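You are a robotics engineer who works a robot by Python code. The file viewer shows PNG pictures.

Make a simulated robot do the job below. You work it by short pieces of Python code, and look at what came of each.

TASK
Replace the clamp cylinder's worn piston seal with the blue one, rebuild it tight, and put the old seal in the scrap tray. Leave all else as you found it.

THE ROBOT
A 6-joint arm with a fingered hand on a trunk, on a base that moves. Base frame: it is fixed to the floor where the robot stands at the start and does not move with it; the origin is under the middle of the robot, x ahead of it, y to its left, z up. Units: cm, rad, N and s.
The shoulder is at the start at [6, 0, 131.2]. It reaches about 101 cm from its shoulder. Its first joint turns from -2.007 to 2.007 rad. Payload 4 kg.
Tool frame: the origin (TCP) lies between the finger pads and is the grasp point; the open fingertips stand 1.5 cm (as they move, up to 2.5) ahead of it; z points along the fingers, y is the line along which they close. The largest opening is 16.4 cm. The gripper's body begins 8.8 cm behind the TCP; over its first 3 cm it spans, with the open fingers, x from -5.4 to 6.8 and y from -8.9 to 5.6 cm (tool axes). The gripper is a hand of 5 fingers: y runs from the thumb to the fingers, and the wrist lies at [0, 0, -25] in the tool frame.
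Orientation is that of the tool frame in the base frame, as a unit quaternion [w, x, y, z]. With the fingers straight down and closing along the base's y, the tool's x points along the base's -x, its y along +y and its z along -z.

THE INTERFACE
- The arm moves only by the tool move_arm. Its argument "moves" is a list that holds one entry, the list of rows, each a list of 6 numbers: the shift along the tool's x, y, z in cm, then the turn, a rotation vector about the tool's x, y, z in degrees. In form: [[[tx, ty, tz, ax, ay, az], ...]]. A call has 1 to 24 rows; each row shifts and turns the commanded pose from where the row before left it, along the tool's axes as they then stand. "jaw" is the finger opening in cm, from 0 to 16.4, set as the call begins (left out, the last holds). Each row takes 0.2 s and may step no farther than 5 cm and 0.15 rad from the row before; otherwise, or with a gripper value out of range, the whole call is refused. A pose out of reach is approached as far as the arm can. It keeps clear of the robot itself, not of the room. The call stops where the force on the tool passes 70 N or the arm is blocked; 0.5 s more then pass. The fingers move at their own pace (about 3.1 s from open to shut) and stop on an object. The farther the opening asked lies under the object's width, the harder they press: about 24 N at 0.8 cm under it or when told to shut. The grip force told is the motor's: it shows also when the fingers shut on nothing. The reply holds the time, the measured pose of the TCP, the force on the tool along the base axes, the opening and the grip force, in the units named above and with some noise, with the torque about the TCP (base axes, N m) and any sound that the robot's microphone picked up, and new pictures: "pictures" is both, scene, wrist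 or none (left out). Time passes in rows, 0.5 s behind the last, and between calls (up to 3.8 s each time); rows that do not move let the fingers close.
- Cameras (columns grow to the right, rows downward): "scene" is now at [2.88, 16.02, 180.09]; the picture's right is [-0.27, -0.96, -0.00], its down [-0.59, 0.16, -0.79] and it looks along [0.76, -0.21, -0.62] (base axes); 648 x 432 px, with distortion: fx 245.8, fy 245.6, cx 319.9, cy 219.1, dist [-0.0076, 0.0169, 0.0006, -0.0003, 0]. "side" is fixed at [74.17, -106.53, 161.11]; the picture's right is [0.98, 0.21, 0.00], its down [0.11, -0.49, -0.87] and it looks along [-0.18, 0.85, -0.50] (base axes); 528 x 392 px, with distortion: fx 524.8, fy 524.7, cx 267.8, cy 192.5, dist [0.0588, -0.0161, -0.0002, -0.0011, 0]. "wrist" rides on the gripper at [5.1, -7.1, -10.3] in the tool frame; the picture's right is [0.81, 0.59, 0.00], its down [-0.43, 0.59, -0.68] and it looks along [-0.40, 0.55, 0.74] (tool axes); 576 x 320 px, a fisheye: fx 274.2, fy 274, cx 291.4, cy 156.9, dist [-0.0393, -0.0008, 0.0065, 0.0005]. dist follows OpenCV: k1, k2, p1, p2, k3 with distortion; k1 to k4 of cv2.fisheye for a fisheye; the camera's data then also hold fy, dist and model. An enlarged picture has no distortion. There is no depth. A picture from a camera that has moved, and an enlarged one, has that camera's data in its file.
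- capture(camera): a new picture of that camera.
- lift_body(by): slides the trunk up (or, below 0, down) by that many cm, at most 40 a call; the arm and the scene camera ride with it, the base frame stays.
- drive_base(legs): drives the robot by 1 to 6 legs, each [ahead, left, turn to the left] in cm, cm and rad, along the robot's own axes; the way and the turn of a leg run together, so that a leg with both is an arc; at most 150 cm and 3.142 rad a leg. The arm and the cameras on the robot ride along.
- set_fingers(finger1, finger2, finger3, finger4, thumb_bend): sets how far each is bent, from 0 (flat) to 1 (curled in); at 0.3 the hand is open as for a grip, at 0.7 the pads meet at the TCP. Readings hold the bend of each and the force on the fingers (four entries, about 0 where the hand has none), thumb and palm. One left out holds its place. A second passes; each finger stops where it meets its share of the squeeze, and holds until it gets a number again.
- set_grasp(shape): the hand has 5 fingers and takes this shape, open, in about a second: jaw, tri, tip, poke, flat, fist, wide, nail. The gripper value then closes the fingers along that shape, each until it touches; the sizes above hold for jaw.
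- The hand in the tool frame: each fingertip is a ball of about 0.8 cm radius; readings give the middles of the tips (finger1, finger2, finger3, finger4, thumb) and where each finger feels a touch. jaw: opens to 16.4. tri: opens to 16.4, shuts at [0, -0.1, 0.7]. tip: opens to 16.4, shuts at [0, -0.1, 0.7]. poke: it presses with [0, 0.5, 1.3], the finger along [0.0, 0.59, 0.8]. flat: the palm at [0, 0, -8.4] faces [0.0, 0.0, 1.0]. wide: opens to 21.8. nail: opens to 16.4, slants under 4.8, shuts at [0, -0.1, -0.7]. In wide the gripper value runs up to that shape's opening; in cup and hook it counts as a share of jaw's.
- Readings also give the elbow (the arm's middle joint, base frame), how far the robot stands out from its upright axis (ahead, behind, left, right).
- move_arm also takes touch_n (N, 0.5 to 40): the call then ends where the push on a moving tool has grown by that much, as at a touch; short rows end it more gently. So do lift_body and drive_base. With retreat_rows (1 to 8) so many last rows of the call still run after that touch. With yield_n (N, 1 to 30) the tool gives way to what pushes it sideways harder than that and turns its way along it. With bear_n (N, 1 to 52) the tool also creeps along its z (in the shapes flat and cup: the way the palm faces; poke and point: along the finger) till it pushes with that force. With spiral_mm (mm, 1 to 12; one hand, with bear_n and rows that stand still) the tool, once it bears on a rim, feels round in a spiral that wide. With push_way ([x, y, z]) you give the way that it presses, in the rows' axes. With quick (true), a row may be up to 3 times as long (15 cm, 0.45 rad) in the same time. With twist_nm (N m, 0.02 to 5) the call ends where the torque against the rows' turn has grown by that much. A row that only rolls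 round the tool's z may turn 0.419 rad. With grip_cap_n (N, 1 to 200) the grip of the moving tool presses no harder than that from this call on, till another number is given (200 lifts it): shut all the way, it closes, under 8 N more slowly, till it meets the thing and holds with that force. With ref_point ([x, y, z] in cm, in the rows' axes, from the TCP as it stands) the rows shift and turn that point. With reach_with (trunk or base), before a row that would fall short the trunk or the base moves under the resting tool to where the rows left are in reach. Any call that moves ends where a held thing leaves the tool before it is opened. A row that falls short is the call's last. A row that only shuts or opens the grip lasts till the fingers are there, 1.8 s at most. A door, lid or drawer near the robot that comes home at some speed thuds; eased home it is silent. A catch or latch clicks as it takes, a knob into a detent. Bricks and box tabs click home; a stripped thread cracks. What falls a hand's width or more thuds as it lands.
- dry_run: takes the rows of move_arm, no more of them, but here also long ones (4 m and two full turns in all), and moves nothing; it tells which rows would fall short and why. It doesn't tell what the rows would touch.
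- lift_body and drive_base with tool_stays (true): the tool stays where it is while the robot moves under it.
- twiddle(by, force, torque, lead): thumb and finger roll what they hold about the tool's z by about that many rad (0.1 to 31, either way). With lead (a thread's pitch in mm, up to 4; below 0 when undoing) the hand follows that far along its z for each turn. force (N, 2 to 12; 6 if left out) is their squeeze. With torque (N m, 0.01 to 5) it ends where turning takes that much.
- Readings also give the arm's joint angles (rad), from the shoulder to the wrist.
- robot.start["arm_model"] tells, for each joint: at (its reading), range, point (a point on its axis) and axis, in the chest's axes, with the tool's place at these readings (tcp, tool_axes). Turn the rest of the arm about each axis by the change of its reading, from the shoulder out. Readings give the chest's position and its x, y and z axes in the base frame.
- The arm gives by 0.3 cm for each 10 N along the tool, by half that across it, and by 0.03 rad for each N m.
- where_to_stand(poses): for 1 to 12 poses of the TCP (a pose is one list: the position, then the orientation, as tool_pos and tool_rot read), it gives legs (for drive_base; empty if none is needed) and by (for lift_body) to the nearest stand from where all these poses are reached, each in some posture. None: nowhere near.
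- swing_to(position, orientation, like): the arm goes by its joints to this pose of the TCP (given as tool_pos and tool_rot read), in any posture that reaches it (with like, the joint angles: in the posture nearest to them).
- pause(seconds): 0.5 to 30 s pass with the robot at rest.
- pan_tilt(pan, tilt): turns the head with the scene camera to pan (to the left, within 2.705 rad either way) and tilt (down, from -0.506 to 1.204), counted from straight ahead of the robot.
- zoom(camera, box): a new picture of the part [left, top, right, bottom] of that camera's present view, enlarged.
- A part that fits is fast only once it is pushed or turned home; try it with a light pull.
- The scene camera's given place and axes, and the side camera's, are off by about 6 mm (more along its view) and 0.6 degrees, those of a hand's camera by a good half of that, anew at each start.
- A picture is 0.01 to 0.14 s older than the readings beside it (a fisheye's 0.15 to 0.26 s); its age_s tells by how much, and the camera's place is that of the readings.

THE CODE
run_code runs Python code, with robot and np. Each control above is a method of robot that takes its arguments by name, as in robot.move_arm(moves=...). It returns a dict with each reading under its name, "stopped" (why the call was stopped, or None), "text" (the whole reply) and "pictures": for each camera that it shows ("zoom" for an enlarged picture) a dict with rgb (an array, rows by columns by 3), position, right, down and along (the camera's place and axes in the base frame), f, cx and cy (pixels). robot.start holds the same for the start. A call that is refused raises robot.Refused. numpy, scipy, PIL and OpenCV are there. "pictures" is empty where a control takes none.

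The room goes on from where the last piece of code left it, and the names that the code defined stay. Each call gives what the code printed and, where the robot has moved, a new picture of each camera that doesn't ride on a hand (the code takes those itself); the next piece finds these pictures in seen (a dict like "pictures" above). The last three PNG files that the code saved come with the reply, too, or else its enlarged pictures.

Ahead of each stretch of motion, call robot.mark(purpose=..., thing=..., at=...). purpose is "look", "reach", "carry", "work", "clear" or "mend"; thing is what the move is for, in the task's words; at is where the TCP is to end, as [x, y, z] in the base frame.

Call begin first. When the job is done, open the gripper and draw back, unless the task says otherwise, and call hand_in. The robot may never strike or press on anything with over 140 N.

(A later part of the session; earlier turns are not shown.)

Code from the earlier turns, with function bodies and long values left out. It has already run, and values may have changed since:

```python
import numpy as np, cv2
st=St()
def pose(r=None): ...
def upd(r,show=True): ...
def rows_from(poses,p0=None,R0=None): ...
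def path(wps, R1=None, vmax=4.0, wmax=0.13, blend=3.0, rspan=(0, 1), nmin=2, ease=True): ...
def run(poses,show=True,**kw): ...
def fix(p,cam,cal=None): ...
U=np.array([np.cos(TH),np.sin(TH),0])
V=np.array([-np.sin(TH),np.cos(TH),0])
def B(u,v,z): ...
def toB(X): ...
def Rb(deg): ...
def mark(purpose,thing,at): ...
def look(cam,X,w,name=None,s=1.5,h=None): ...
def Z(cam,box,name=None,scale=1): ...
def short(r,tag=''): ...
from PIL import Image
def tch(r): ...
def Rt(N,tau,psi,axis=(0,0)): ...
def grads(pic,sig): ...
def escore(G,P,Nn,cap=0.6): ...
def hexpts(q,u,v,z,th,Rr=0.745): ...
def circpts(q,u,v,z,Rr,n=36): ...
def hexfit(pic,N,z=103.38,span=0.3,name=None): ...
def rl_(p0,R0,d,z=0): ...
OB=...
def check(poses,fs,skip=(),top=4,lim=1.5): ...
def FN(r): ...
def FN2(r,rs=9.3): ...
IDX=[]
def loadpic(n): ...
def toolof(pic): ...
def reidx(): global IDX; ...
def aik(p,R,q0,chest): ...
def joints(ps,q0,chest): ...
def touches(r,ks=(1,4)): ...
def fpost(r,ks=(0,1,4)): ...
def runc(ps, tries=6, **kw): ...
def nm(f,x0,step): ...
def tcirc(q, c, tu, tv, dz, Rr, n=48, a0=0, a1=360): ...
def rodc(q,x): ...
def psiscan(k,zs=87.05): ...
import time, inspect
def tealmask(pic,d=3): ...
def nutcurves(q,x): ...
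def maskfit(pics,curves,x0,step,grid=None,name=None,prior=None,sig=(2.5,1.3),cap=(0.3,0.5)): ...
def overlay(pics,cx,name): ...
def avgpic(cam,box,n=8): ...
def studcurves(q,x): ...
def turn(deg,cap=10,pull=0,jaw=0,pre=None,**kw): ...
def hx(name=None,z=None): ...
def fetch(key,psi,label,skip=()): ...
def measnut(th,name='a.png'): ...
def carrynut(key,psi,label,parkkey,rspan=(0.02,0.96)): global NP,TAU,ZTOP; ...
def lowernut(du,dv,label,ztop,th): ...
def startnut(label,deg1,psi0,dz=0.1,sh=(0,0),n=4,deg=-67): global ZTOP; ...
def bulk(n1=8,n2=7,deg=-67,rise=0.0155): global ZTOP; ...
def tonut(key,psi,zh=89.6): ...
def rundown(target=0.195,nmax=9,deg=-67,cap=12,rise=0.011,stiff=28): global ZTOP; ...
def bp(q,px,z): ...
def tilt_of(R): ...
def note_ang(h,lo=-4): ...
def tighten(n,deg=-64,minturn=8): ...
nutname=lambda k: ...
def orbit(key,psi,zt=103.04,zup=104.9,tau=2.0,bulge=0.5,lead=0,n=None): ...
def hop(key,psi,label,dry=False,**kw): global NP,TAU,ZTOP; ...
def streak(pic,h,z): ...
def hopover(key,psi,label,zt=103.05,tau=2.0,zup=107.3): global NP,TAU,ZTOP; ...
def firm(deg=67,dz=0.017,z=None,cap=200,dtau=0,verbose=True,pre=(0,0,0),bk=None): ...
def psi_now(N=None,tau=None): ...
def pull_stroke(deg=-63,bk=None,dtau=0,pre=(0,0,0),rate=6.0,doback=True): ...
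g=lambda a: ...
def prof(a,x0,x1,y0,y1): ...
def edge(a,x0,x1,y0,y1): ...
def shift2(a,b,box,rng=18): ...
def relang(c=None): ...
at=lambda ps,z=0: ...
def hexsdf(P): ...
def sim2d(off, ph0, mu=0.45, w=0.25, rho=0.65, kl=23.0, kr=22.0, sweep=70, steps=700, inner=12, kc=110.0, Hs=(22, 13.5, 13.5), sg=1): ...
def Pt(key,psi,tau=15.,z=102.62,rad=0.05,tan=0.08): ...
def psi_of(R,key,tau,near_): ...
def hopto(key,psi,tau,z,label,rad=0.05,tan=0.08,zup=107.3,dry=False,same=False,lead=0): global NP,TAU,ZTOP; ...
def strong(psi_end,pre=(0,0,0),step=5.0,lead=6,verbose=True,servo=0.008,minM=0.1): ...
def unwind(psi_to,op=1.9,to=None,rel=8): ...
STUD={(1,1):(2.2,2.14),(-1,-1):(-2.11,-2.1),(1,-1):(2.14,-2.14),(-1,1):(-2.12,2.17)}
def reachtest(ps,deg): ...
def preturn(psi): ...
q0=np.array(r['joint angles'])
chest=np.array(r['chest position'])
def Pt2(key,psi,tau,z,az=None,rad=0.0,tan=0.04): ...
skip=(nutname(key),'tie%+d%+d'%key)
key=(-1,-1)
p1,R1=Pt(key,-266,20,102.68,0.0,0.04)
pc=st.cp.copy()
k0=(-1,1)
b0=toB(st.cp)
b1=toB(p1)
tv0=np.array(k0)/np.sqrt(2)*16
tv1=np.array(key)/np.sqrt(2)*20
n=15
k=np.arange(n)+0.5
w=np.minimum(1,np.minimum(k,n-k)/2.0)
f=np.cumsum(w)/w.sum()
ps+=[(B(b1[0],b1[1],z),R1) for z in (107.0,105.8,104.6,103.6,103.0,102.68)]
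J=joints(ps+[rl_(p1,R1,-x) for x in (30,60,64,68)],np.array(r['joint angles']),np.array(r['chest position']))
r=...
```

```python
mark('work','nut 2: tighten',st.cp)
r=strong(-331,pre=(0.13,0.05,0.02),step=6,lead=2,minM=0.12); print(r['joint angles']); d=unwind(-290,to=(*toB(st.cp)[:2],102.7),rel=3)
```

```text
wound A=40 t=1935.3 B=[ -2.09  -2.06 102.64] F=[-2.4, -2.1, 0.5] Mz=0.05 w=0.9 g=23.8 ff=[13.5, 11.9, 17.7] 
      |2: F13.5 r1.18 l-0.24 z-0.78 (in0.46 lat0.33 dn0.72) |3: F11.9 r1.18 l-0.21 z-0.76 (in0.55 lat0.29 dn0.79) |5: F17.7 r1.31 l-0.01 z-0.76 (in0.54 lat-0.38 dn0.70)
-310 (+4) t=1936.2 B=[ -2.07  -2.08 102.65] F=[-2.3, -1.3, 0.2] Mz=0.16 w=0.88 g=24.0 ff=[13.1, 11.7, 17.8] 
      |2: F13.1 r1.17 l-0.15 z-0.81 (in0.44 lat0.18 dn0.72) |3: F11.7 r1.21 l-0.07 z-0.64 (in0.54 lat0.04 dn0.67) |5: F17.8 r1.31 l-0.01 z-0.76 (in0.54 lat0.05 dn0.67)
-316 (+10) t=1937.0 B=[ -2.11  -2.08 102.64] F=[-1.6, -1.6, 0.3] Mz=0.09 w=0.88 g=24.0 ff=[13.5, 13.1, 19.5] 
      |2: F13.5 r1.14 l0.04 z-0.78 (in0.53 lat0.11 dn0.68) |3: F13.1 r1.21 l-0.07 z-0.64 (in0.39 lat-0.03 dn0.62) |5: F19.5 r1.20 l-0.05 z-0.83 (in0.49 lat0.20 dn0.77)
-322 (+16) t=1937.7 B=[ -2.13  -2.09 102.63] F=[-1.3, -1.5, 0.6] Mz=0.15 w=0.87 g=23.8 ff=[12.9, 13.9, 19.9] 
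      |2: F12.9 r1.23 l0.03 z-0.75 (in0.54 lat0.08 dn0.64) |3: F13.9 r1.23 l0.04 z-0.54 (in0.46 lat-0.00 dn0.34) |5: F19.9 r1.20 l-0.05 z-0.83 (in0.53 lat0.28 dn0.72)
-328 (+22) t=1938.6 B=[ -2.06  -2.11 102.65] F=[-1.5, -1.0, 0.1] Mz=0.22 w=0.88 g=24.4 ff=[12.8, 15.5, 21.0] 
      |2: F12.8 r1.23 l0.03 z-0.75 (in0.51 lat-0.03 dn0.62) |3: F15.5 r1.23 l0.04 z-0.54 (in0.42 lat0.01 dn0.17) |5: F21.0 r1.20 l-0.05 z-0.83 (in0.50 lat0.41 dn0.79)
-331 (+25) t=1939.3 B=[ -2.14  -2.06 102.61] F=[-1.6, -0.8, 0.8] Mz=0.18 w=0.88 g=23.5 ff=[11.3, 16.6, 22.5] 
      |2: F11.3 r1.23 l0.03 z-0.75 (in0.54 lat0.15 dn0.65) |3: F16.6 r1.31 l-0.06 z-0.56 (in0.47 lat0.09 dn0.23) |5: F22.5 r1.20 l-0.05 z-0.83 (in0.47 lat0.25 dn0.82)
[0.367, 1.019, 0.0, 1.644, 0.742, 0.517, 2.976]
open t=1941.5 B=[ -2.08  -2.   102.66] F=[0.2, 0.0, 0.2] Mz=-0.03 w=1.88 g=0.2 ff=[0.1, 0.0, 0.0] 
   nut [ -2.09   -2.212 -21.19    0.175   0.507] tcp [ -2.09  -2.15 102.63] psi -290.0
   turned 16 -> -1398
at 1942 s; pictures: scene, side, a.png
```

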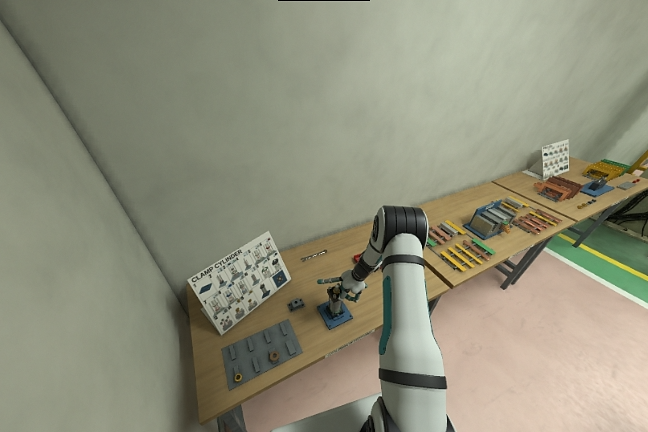

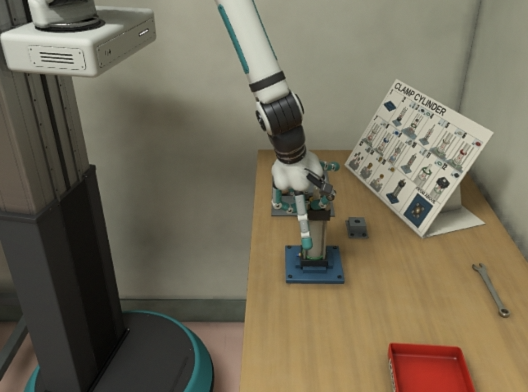

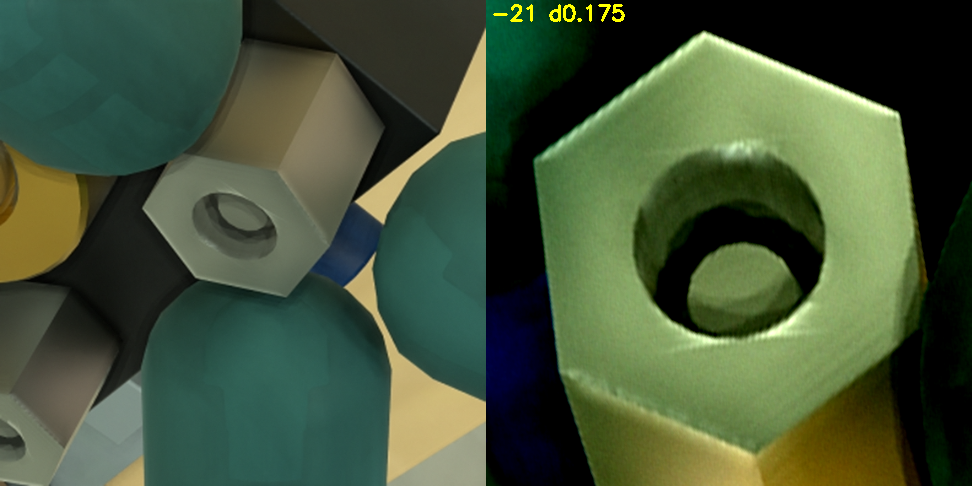

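```python
reidx()
def depth2(pic,key,z=103.39):
    h=hexfit(pic,STUD[key],z,span=0.225); q=fix(pic,'wrist'); G=grads(pic,1.3)
    def fr(x):
        P,Nn,_=circpts(q,x[0],x[1],z,x[2],48); P2,N2,_=hexpts(q,x[0],x[1],z,h[2],x[3]); return -escore(G,P,Nn,0.8)-0.5*escore(G,P2,N2,0.8)
    o=nm(fr,[h[0],h[1],0.335,0.745],[0.01]*4); u,v,rr,Rr=o.x; s=rr/0.335
    cam=toB(q['position']); w=cam[:2]-np.array([u,v]); tn=np.linalg.norm(w)/(cam[2]-z); w/=np.linalg.norm(w); wl=np.array([-w[1],w[0]])
    def fs(x):
        c=np.array([u,v])+x[0]*w+x[1]*wl; a=np.linspace(0,2*np.pi,49); pts=c+0.19*s*np.c_[np.cos(a),np.sin(a)]; m=np.linalg.norm((pts[1:]+pts[:-1])/2-[u,v],axis=1)<rr-0.035
        P,Nn,_=circpts(q,c[0],c[1],z,0.19*s,48); return -escore(G,P[m],Nn[m],1.0) if m.sum()>18 else 0
    b=min((fs([a_,l_]),a_,l_) for a_ in np.arange(0.06,0.26,0.01) for l_ in (-0.02,0,0.02)); o=nm(fs,b[1:],[0.005,0.005])
    return h[2],o.x[0]/tn/s,o.x[1],tn,-o.fun,s
for n,cam,d in IDX:
    if cam!='wrist' or abs(d['f']-2149)>5: continue
    if not (n in (216,231,239,353,431,561,569,672,686,790,851,854,1200,1208,1233,1244) or n>2340): continue
    p,R=toolof(d); t=toB(p)
    if t[2]>104 or t[2]<102: continue
    key=(int(np.sign(t[0])),int(np.sign(t[1]))); pic=loadpic(n)
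    if 2407<n<2436: continue
    M=Rb(0).T@R; print(n,key,'hex %.0f depth %.3f lat %.3f tan %.2f score %.2f scale %.2f'%depth2(pic,key),'psi %.0f tilt %.0f'%(-np.degrees(np.arctan2(M[1,0],M[0,0])),tilt_of(R)))
```

```text
216 (1, 1) hex -12 depth 0.163 lat -0.003 tan 0.77 score 0.89 scale 1.01 psi 2 tilt 0
231 (1, 1) hex 2 depth 0.151 lat 0.000 tan 0.79 score 0.82 scale 1.00 psi 15 tilt 0
239 (1, 1) hex -1 depth 0.167 lat 0.000 tan 0.76 score 0.94 scale 1.01 psi 2 tilt 0
353 (1, 1) hex -24 depth 0.166 lat 0.000 tan 0.77 score 1.00 scale 1.01 psi -101 tilt 0
431 (1, 1) hex 11 depth 0.169 lat 0.000 tan 1.39 score 1.00 scale 1.02 psi -155 tilt 15
561 (-1, -1) hex 2 depth 0.157 lat 0.011 tan 0.46 score 0.49 scale 1.01 psi 173 tilt 15
569 (-1, -1) hex 4 depth 0.168 lat 0.010 tan 0.48 score 0.53 scale 1.00 psi 173 tilt 15
672 (1, -1) hex 6 depth 0.169 lat 0.000 tan 0.47 score 1.00 scale 1.01 psi -98 tilt 15
686 (1, -1) hex 10 depth 0.176 lat 0.000 tan 0.48 score 1.00 scale 1.01 psi -95 tilt 15
790 (1, -1) hex 19 depth 0.165 lat 0.000 tan 0.48 score 1.00 scale 1.01 psi -91 tilt 15
851 (-1, 1) hex -1 depth 0.161 lat 0.005 tan 0.50 score 1.00 scale 1.00 psi 99 tilt 15
854 (-1, 1) hex -1 depth 0.161 lat 0.005 tan 0.50 score 1.00 scale 1.00 psi 99 tilt 15
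1200 (-1, 1) hex 1 depth 0.159 lat -0.010 tan 1.20 score 0.99 scale 1.01 psi -63 tilt 11
1208 (-1, 1) hex 10 depth 0.165 lat 0.003 tan 0.97 score 0.93 scale 1.01 psi -19 tilt 11
1233 (-1, 1) hex 23 depth 0.148 lat -0.009 tan 1.30 score 1.00 scale 0.98 psi -62 tilt 13
1244 (-1, 1) hex -23 depth 0.158 lat -0.005 tan 1.24 score 0.99 scale 0.99 psi -52 tilt 13
2341 (-1, 1) hex 1 depth 0.197 lat -0.002 tan 0.83 score 0.90 scale 1.02 psi 2 tilt 2
2344 (-1, 1) hex -25 depth 0.183 lat 0.003 tan 0.83 score 0.87 scale 1.00 psi 2 tilt 2
2348 (-1, 1) hex -15 depth 0.177 lat 0.001 tan 0.83 score 0.87 scale 1.00 psi 2 tilt 2
2351 (-1, 1) hex 5 depth 0.178 lat 0.002 tan 0.84 score 0.91 scale 1.01 psi 2 tilt 2
2355 (-1, 1) hex 5 depth 0.172 lat 0.002 tan 0.83 score 0.91 scale 1.01 psi 2 tilt 2
2358 (1, 1) hex -1 depth 0.204 lat -0.002 tan 0.83 score 1.00 scale 1.01 psi -89 tilt 2
2361 (1, 1) hex 16 depth 0.191 lat -0.003 tan 0.83 score 1.00 scale 1.00 psi -89 tilt 2
2364 (1, 1) hex 3 depth 0.178 lat 0.000 tan 0.83 score 1.00 scale 1.01 psi -89 tilt 2
2367 (1, -1) hex -13 depth 0.180 lat 0.000 tan 0.82 score 1.00 scale 1.02 psi -179 tilt 2
2370 (1, -1) hex 5 depth 0.183 lat 0.000 tan 0.82 score 1.00 scale 1.00 psi -179 tilt 2
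2373 (1, -1) hex -1 depth 0.166 lat 0.000 tan 0.82 score 1.00 scale 1.03 psi -179 tilt 2
2377 (-1, -1) hex 12 depth 0.193 lat 0.000 tan 0.81 score 1.00 scale 1.02 psi -124 tilt 2
2380 (-1, -1) hex -29 depth 0.185 lat 0.000 tan 0.80 score 1.00 scale 1.02 psi -124 tilt 3
2383 (-1, -1) hex -3 depth 0.171 lat 0.000 tan 0.80 score 1.00 scale 1.02 psi -124 tilt 3
2386 (-1, -1) hex -5 depth 0.183 lat 0.000 tan 0.81 score 1.00 scale 1.02 psi -124 tilt 3
2391 (-1, 1) hex 5 depth 0.160 lat 0.000 tan 0.79 score 1.00 scale 1.03 psi 147 tilt 3
2394 (-1, 1) hex 0 depth 0.183 lat 0.000 tan 0.80 score 1.00 scale 1.03 psi 147 tilt 3
2438 (1, -1) hex 5 depth 0.204 lat 0.018 tan 0.98 score 0.56 scale 0.96 psi 171 tilt 16
2448 (1, -1) hex -18 depth 0.181 lat 0.000 tan 0.86 score 1.00 scale 1.03 psi -177 tilt 16
2459 (1, -1) hex -19 depth 0.182 lat 0.000 tan 0.84 score 1.00 scale 1.05 psi -175 tilt 16
2474 (1, -1) hex 12 depth 0.173 lat 0.020 tan 0.84 score 1.00 scale 1.03 psi -175 tilt 16
2484 (1, -1) hex -13 depth 0.166 lat 0.000 tan 1.05 score 1.00 scale 1.03 psi 161 tilt 16
2488 (1, 1) hex 2 depth 0.167 lat 0.000 tan 0.83 score 1.00 scale 1.01 psi -84 tilt 16
2500 (1, 1) hex -26 depth 0.169 lat 0.000 tan 0.81 score 1.00 scale 1.02 psi -84 tilt 16
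2509 (1, 1) hex 13 depth 0.171 lat 0.000 tan 0.81 score 1.00 scale 1.01 psi -84 tilt 16
2513 (-1, 1) hex 9 depth 0.184 lat 0.003 tan 0.86 score 0.92 scale 0.99 psi 3 tilt 16
2521 (-1, 1) hex -15 depth 0.182 lat 0.001 tan 0.83 score 0.92 scale 1.01 psi 6 tilt 16
2527 (-1, -1) hex -6 depth 0.162 lat 0.005 tan 0.87 score 0.81 scale 1.00 psi 96 tilt 20
2536 (-1, -1) hex -21 depth 0.161 lat 0.002 tan 1.13 score 0.92 scale 1.01 psi 71 tilt 20
at 1942 s; pictures: none, as the robot has not moved
```

```python
def wipcurves(q,x):
    c=np.array([x[0],x[1],x[2]]); tu,tv=(x[3],x[4]) if len(x)>3 else (0,0); cam=toB(q['position']); a0=np.degrees(np.arctan2(cam[1]-x[1],cam[0]-x[0]))
    return [tcirc(q,c,tu,tv,0,0.87,36),tcirc(q,c,tu,tv,-0.04,1.29,30,a0+80,a0+280),tcirc(q,c,tu,tv,-0.77,1.29,24,a0-80,a0+80)]
cs=look('scene',B(-7.88,47.38,86.8),24,None,1.5); cd=look('side',B(-7.88,47.38,86.8),36,None,1.5)
xw,s=maskfit([cs,cd],lambda q,x:wipcurves(q,[x[0],x[1],87.04]),[-7.88,47.38],[0.06,0.06],[np.arange(-0.4,0.41,0.2)]*2,name='a.png'); print(xw,s)
for psi in (-153,-117,-63,-27):
    print(psi,end=''); check([(B(xw[0],xw[1],86.75),Rb(psi))],FN2(2.5),skip=('wiper',),top=4,lim=2)
    print('   at rod',end=''); check([(B(-0.03,-0.03,103.42),Rb(psi))],FN2(1.85),skip=('wiper',),top=4,lim=0.8)
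```

```text
[-7.947 47.083] 0.299
-153  clear: [('bench', 0.33, 'f1', 0), ('ribN3', 0.73, 'f2', 0), ('mat', 1.28, 'f1', 0), ('ribN2', 1.63, 'f3', 0)]
   at rod  clear: [('nut+1-1', 0.04, 'f2', 0), ('nut-1+1', 0.04, 'f5', 0), ('rod', 0.19, 'f5', 0), ('tie+1-1', 0.35, 'f2', 0)]
-117  clear: [('bench', 0.33, 'f1', 0), ('ribN3', 0.48, 'f2', 0), ('mat', 1.61, 'f2', 0), ('ribN2', 1.98, 'f3', 0)]
   at rod  clear: [('nut+1-1', 0.05, 'f3', 0), ('nut-1+1', 0.06, 'f5', 0), ('rod', 0.11, 'f2', 0), ('bush', 0.48, 'f2', 0)]
-63  clear: [('mat', 0.16, 'f4', 0), ('bench', 0.33, 'f1', 0), ('ribN3', 0.48, 'f3', 0), ('ribN2', 0.52, 'f4', 0)]
   at rod  clear: [('nut-1-1', 0.01, 'f5', 0), ('nut+1+1', 0.04, 'f2', 0), ('rod', 0.08, 'f2', 0), ('tie-1-1', 0.38, 'f5', 0)]
-27  clear: [('mat', 0.16, 'f4', 0), ('bench', 0.33, 'f4', 0), ('ribN3', 0.48, 'f3', 0), ('ribF2', 0.55, 'f4', 0)]
   at rod  clear: [('nut-1-1', 0.02, 'f5', 0), ('nut+1+1', 0.04, 'f3', 0), ('rod', 0.08, 'f3', 0), ('tie-1-1', 0.38, 'f5', 0)]
at 1942 s; pictures: a.png
```

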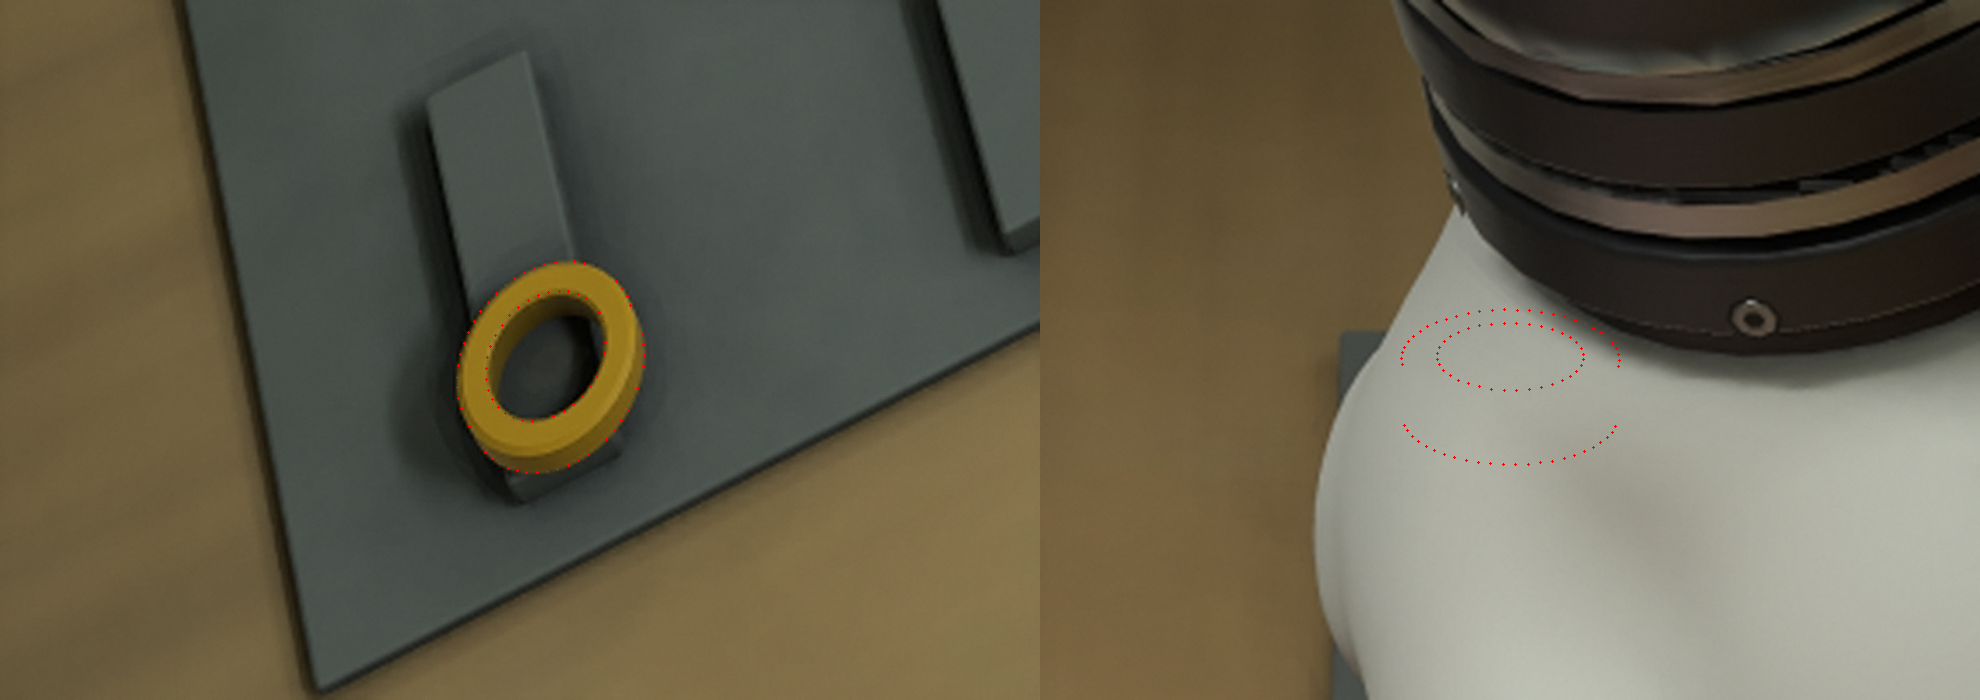

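```python
WP=np.array([-7.92,47.25]); p0=st.cp.copy(); R0=st.cR.copy(); b0=toB(p0)
pre=[(p0+[0,0,z],R0) for z in (0.6,1.9,3.8)]; st.cp=pre[-1][0]
hov=B(WP[0],WP[1],90.0+14)
ps=pre+path([B(b0[0]-0.3,b0[1],111),B(-6,25,110),hov],Rb(-117),vmax=4.0,blend=[3,8],rspan=(0.01,1),wmax=0.149); st.cp=p0
print(len(ps)); check(ps[2:],FN(2.3),top=4,lim=4)
J=joints(ps,np.array(st.r['joint angles']),np.array(st.r['chest position'])); print(J[[0,6,12,18,-1]].round(2))
p,R=B(WP[0],WP[1],86.6),Rb(-117); print(aik(p,R,J[-1],np.array(st.r['chest position'])-[0,0,14])[0].round(2))
```

```text
26
  clear: [('rod', 1.96, 'f5', 0), ('nut-1-1', 2.62, 'f2', 0), ('tie-1-1', 3.1, 'f2', 0), ('nut+1-1', 3.64, 'f5', 0)]
[[ 0.37  1.01  0.    1.65  0.73  0.52  2.28]
 [ 0.31  0.81  0.    1.77  0.6   0.62  2.08]
 [ 0.01  0.75  0.    1.91  0.52  0.56  1.54]
 [-0.37  0.79  0.    1.9   0.31  0.49  1.21]
 [-0.72  0.93  0.    1.72  0.    0.48  0.99]]
[-0.72  1.02  0.    1.68  0.    0.44  0.99]
at 1942 s; pictures: none, as the robot has not moved
```

```python
st.cp=pre[-1][0]; ps=pre+path([B(b0[0]-0.3,b0[1],111),B(-6,25,110),hov],Rb(-153),vmax=4.0,blend=[3,8],rspan=(0.02,1),wmax=0.147); st.cp=p0
print(len(ps)); d=check(ps[2:],FN(2.3),top=4,lim=4)
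if len(ps)<=24 and d>0.5:
    mark('reach','yellow wiper',B(WP[0],WP[1],86.6))
    r=run(ps[:2],show=False) if False else None
    r=run(ps,show=False); short(r,'over')
    if not r['stopped']:
        pc=st.cp.copy(); r=upd(robot.lift_body(by=-14),False); st.cp=pc-[0,0,14]; short(r,'down'); print(r['chest position'])
        cw=look('wrist',B(WP[0],WP[1],86.8),90,None,1); cd=look('side',B(WP[0],WP[1],86.8),36,None,1.5)
        xw,s=maskfit([cw],lambda q,x:wipcurves(q,[x[0],x[1],87.04]),WP,[0.06,0.06],[np.arange(-0.4,0.41,0.2)]*2); print(xw,s,toB(toolof(cw)[0]),toB(st.cp))
        overlay([cw,cd],[(wipcurves,[xw[0],xw[1],87.04])],'a.png')
```

```text
23
  clear: [('rod', 1.96, 'f5', 0), ('nut-1-1', 2.62, 'f2', 0), ('tie-1-1', 3.1, 'f2', 0), ('nut+1-1', 3.64, 'f5', 0)]
over t=1947.3 B=[ -7.63  47.43 104.14] F=[-0.4, 0.3, 0.4] Mz=0.01 w=1.88 g=0.0 ff=[0.0, 0.0, 0.1] 
down t=1949.6 B=[-7.81 47.3  90.28] F=[-0.2, -0.3, 0.3] Mz=0.02 w=1.88 g=0.1 ff=[0.0, 0.0, 0.1] 
[0.22, 0.33, 131.35]
[-7.919 47.492] 0.351 [-7.721 47.501 90.162] [-7.92 47.25 90.  ]
at 1950 s; pictures: scene, side, a.png
```

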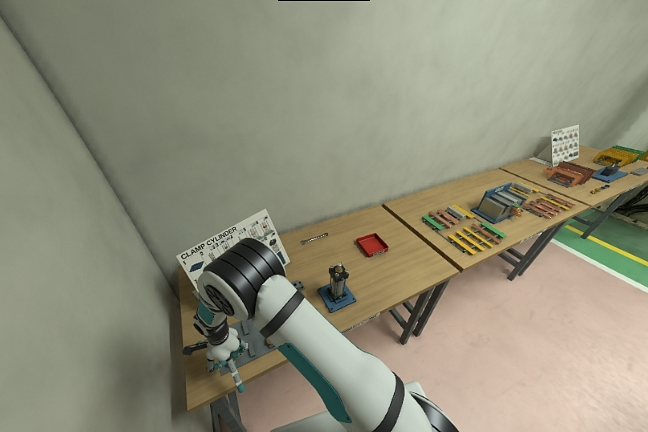

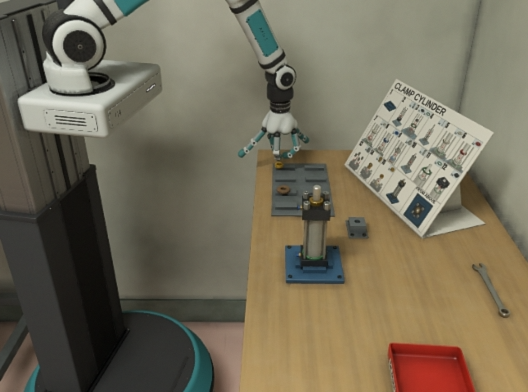

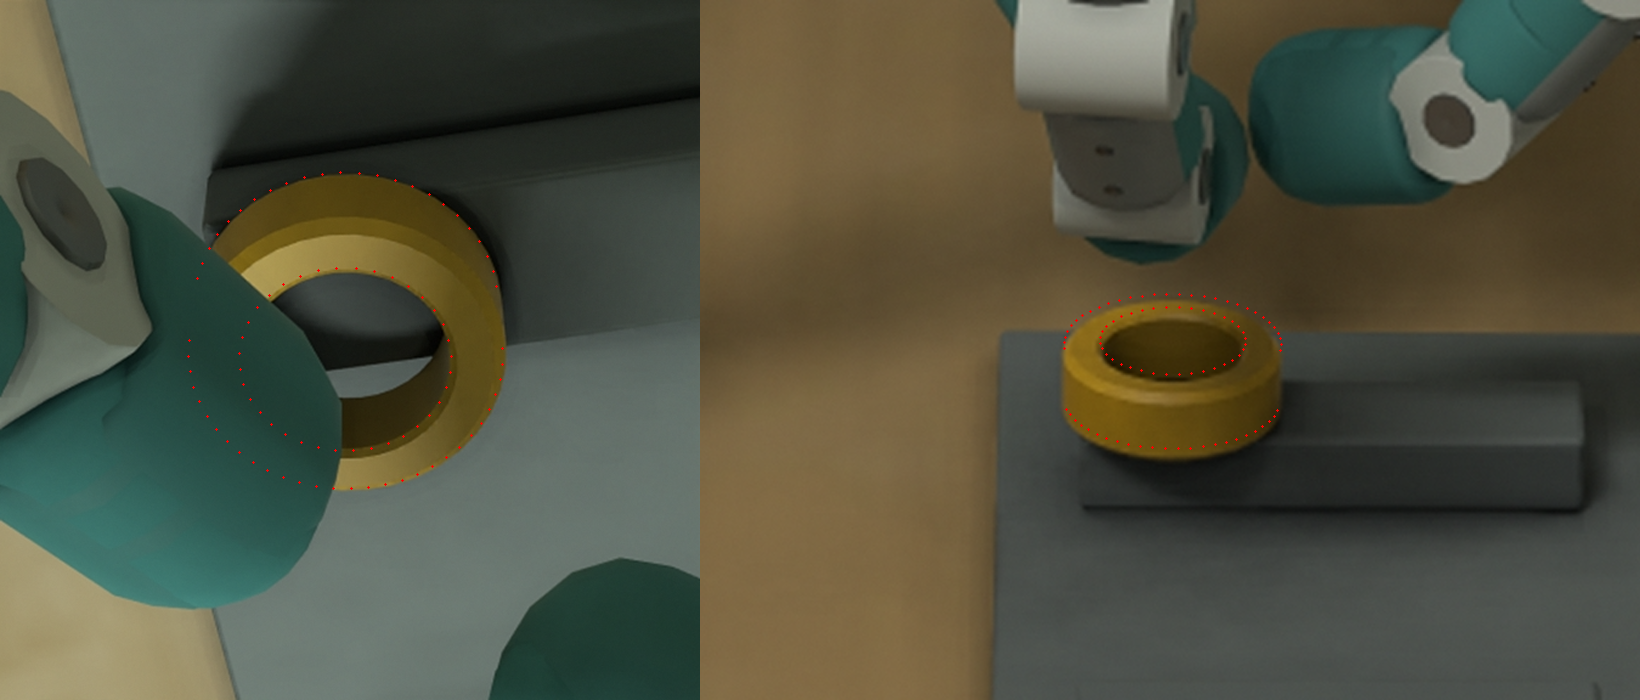

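```python
def wipcurves(q,x):
    c=np.array([x[0],x[1],x[2]]); tu,tv=(x[3],x[4]) if len(x)>3 else (0,0); cam=toB(q['position']); a0=np.degrees(np.arctan2(cam[1]-x[1],cam[0]-x[0]))
    return [tcirc(q,c,tu,tv,-0.02,0.86,36),tcirc(q,c,tu,tv,0,1.17,36),tcirc(q,c,tu,tv,-0.15,1.3,24,a0-85,a0+85),tcirc(q,c,tu,tv,-0.77,1.3,24,a0-80,a0+80)]
xw,s=maskfit([cw],wipcurves,[-7.92,47.45,87.04],[0.06,0.06,0.06],[[-0.2,0,0.2]]*3); t=toB(toolof(cw)[0]); print(xw,s,xw-t)
xw2,s=maskfit([cw,cd],wipcurves,[-7.92,47.45,87.04],[0.06,0.06,0.06],[[-0.2,0,0.2]]*3,name='a.png'); print(xw2,s,xw2-t)
```

```text
[-7.849 47.621 87.379] 0.29 [-0.128  0.12  -2.783]
[-7.922 47.455 86.989] 0.347 [-0.201 -0.046 -3.173]
at 1950 s; pictures: a.png
```

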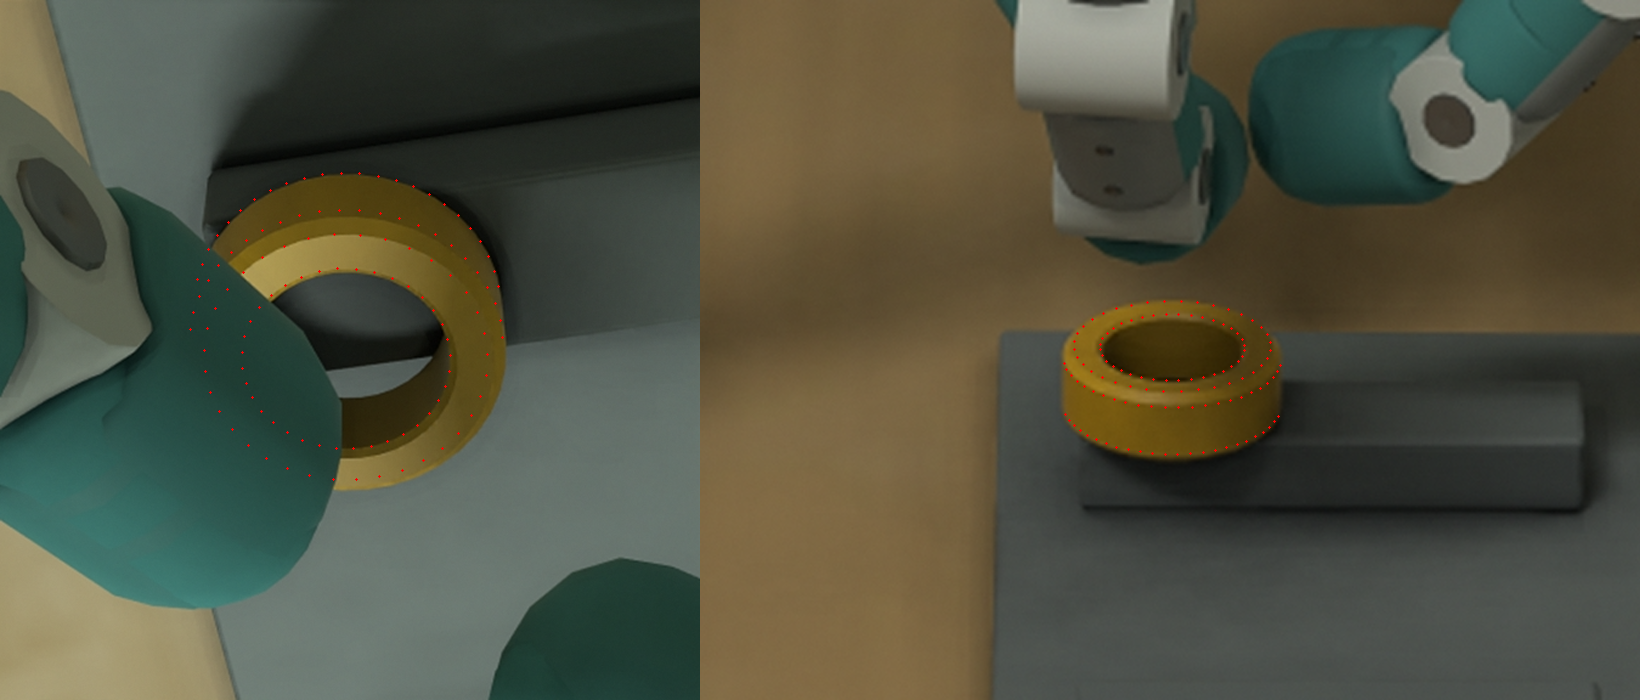

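```python
tg=st.cp-0.17*U+0.0*V; tg[2]=86.6
r=run(path([tg+[0,0,1.6],tg],None,vmax=0.75,blend=0.5,nmin=6),jaw=3.6,show=False); short(r,'down'); touches(r,(1,2,4))
cw=Z('wrist',[230,85,360,215],None,1); cd=look('side',B(WP[0],WP[1],86.8),36,None,1.5); t=toB(toolof(cw)[0])
xw2,s=maskfit([cw,cd],wipcurves,[-7.92,47.45,87.04],[0.06,0.06,0.06],[[-0.2,0,0.2]]*3,name='a.png'); print(xw2,s,t,xw2-t)
```

```text
down t=1951.3 B=[-7.83 47.42 86.66] F=[0.0, -0.2, -0.3] Mz=0.03 w=3.54 g=0.2 ff=[0.0, 0.0, 0.0] 
[-7.968 47.395 86.993] 0.304 [-7.961 47.453 86.722] [-0.007 -0.058  0.271]
at 1951 s; pictures: scene, side, a.png
```

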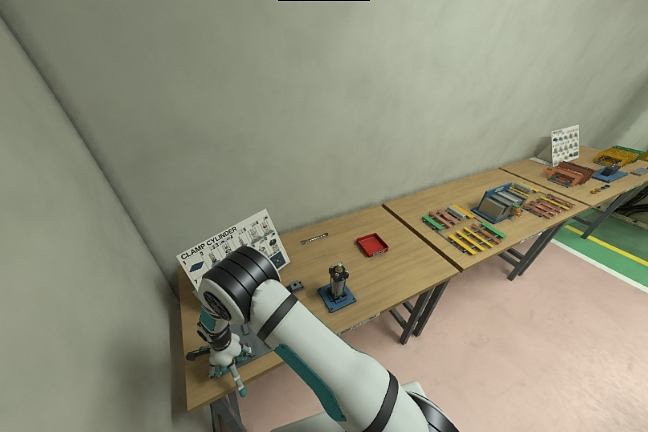

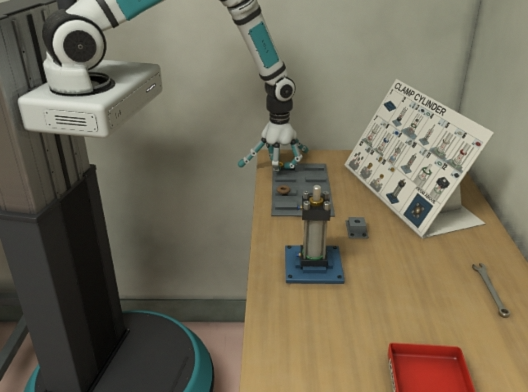

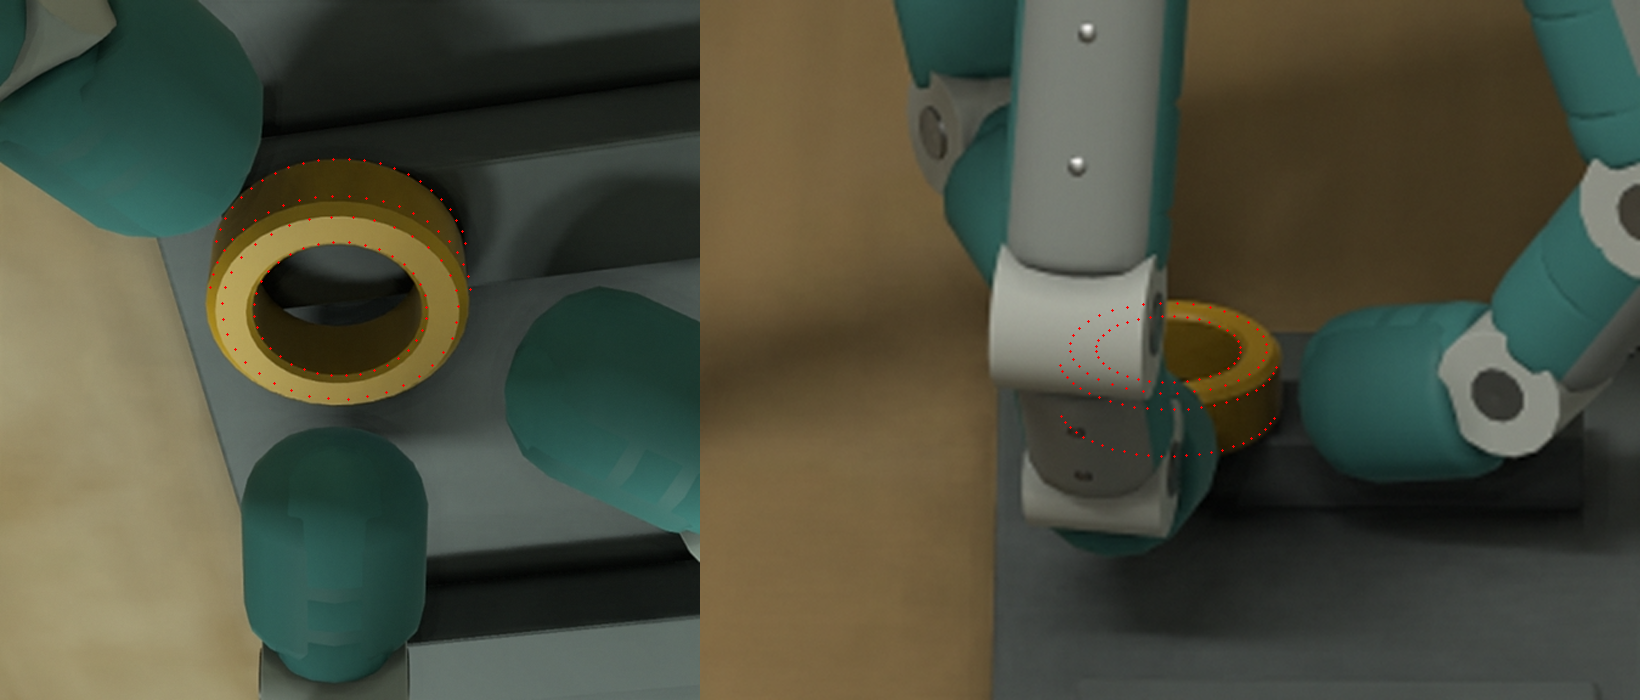

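```python
p1=st.cp-[0,0,0.2]; R=st.cR.copy()
r=run([(p1,R)]*2+[(p1,R)],jaw=0,grip_cap_n=10,show=False); short(r,'grip'); touches(r,(1,2,4)); tch(r)
Z('wrist',[230,85,360,215],'a.png',1)
```

```text
grip t=1952.3 B=[-8.01 47.55 86.57] F=[-0.6, -0.6, 0.4] Mz=-0.01 w=2.1 g=10.4 ff=[1.8, 1.7, 2.6] 
     |2: F1.8 tip[-6.32 46.71 87.31] c[-6.85 47.06 87.22] |3: F1.7 tip[-8.27 45.78 87.22] c[-8.24 46.32 87.18] |5: F2.6 tip[-8.92 49.22 87.28] c[-8.6  48.72 87.12]
      |2: F1.8 r1.89 l-0.03 z-0.75 (in0.63 lat-0.07 dn0.10) |3: F1.7 r1.79 l-0.02 z-0.65 (in0.53 lat0.05 dn0.04) |5: F2.6 r1.90 l-0.06 z-0.71 (in0.59 lat0.06 dn0.16)
at 1952 s; pictures: scene, side, a.png
```

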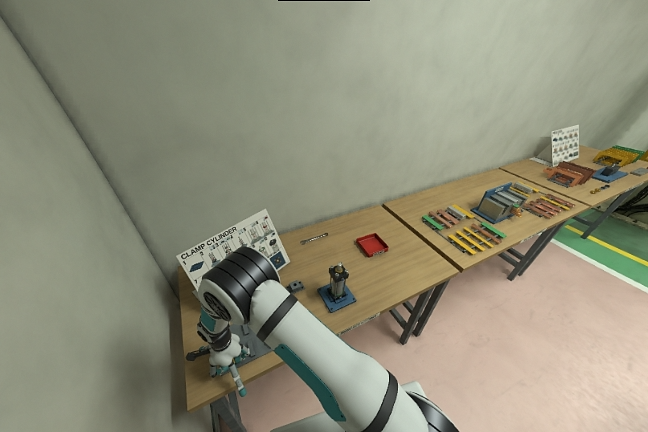

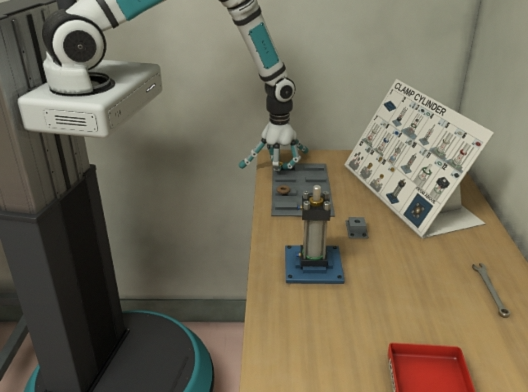

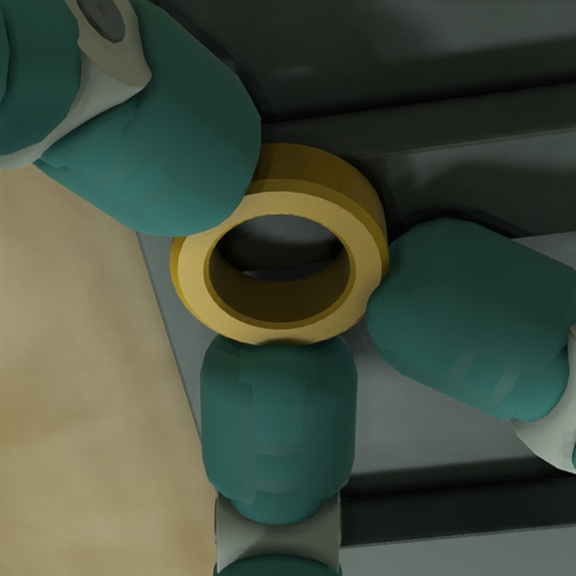

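```python
OB.pop('wiper',None); mark('carry','yellow wiper to the piston rod',B(-0.03,-0.03,103.5))
p1=st.cp.copy()
r=run([(p1+[0,0,z],R) for z in (0,0.1,0.5,1.2,1.8)],jaw=0,grip_cap_n=10,show=False); short(r,'lift'); tch(r)
cw=Z('wrist',[230,85,360,215],None,1); cd=look('side',B(WP[0],WP[1],88.4),36,None,1.5); t=toB(toolof(cw)[0])
xw2,s=maskfit([cw,cd],wipcurves,[t[0],t[1],t[2]+0.5,0,0],[0.06,0.06,0.06,3,3],[[-0.15,0,0.15]]*3+[[0],[0]],name='a.png'); print(xw2,s,t,xw2[:3]-t)
```

```text
lift t=1953.7 B=[-7.94 47.49 88.29] F=[-0.2, 0.0, 0.3] Mz=0.01 w=2.02 g=10.3 ff=[4.6, 5.7, 8.3] 
      |2: F4.6 r1.89 l-0.06 z-0.73 (in0.67 lat0.05 dn0.20) |3: F5.7 r1.79 l-0.02 z-0.65 (in0.52 lat0.24 dn0.16) |5: F8.3 r1.82 l0.00 z-0.71 (in0.54 lat-0.06 dn0.17)
[-8.072 47.549 88.771  1.21   1.112] 0.239 [-8.068 47.538 88.175] [-0.004  0.011  0.596]
at 1954 s; pictures: scene, side, a.png
```

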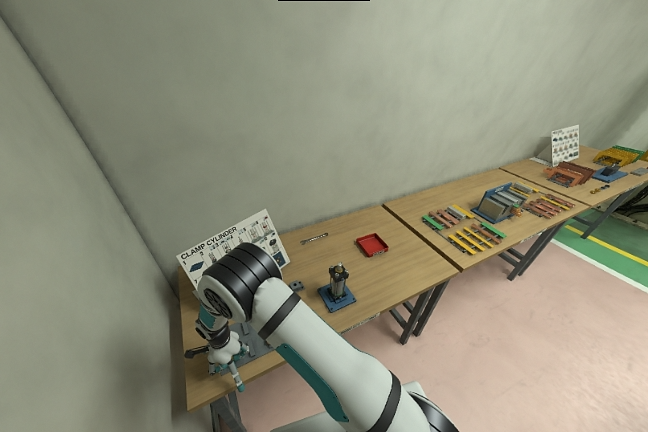

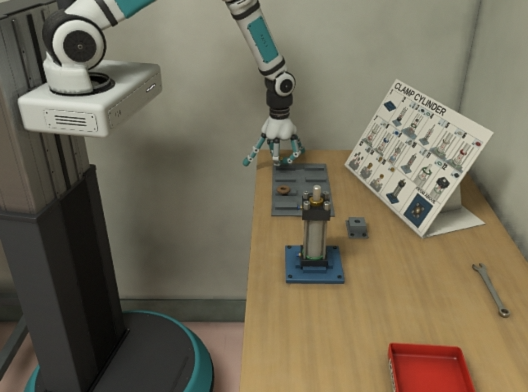

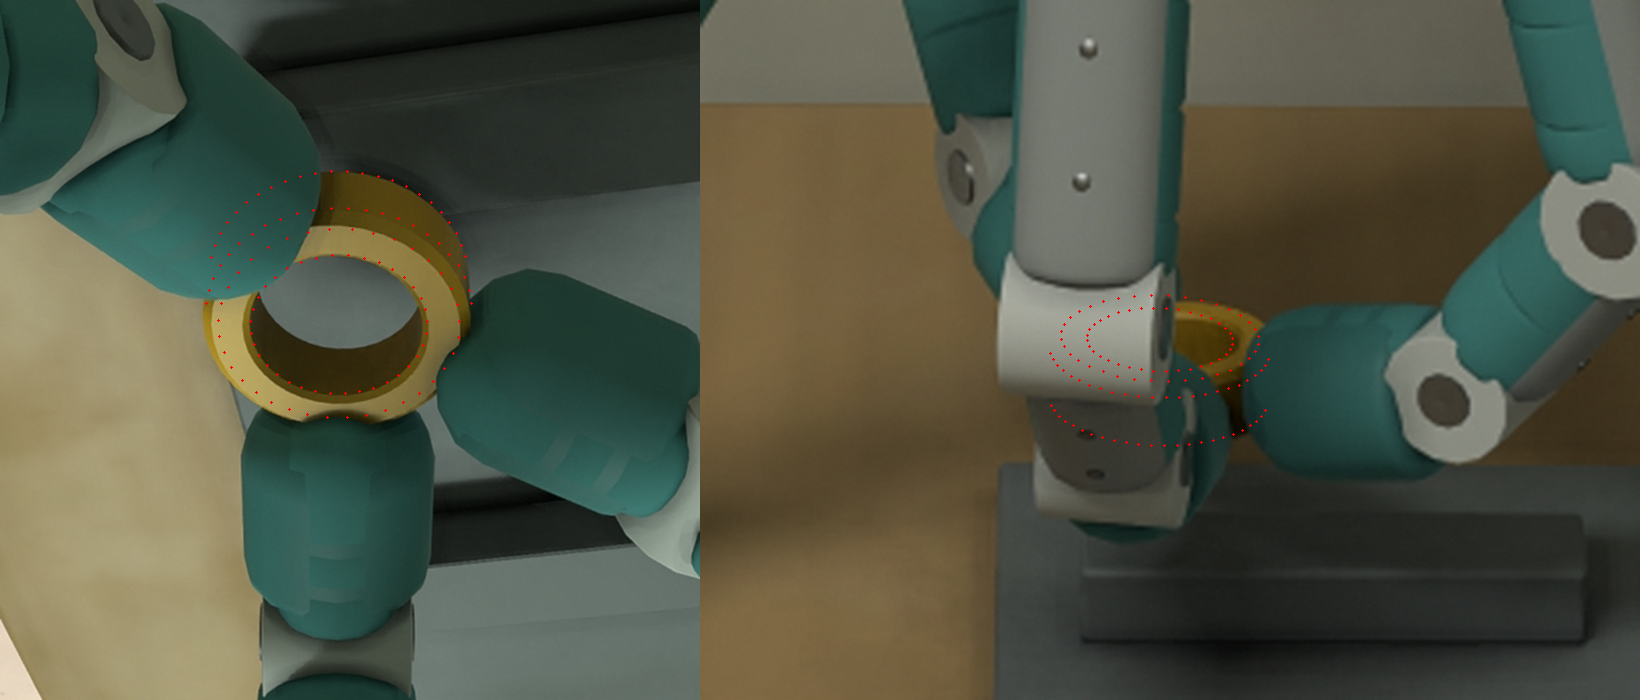

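```python
hov=B(0.0,-0.02,107.4)
ps=path([st.cp+[0,0,8],B(-5,28,108),B(0,4,111),hov+[0,0,2],hov],Rb(-117),vmax=3.8,blend=[5,7,3,1.2],rspan=(0.05,0.9),wmax=0.14)
print(len(ps)); d=check(ps,FN2(1.85),skip=('ribN3','mat','bench'),top=4,lim=3)
if d>0.5:
    r=runc(ps); short(r,'hover'); tch(r)
    cw=Z('wrist',[230,85,360,215],None,1); cd=look('side',B(0,0,106.5),50,None,1.5); cs=look('scene',B(0,0,106.5),36,None,1.5); t=toB(toolof(cw)[0])
    xw2,s=maskfit([cw,cd],wipcurves,[t[0],t[1],t[2]+0.6,0,0],[0.06,0.06,0.06,3,3],[[-0.15,0,0.15]]*3+[[0],[0]]); print('wiper',xw2,s,t,toB(st.cp))
    RS=[maskfit([p_],rodc,[0,0],[0.05,0.05],[np.arange(-0.3,0.31,0.1)]*2) for p_ in (cw,cd,cs)]; print('rod',RS)
    overlay([cw,cd],[(wipcurves,xw2),(rodc,RS[0][0])],'a.png'); overlay([cs],[(wipcurves,xw2),(rodc,RS[2][0])],'b.png')
```

```text
19
  clear: [('rod', 1.47, 'f2', 18)]
hover t=1958.0 B=[  0.06  -0.01 107.33] F=[-0.1, -0.3, -0.4] Mz=0.0 w=2.08 g=9.5 ff=[4.9, 5.3, 7.5] 
      |2: F4.9 r1.89 l-0.06 z-0.73 (in0.56 lat-0.08 dn0.09) |3: F5.3 r1.80 l-0.08 z-0.67 (in0.52 lat0.13 dn0.20) |5: F7.5 r1.75 l-0.04 z-0.83 (in0.51 lat0.03 dn0.30)
wiper [ -0.027  -0.013 107.845  -3.649   3.2  ] 0.282 [ -0.041  -0.012 107.289] [ -0.    -0.02 107.4 ]
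rod [(array([-0.013,  0.048]), np.float64(0.267)), (array([-0.028,  0.059]), np.float64(0.339)), (array([-0.301,  0.175]), np.float64(0.23))]
at 1958 s; pictures: scene, side, a.png, b.png
```

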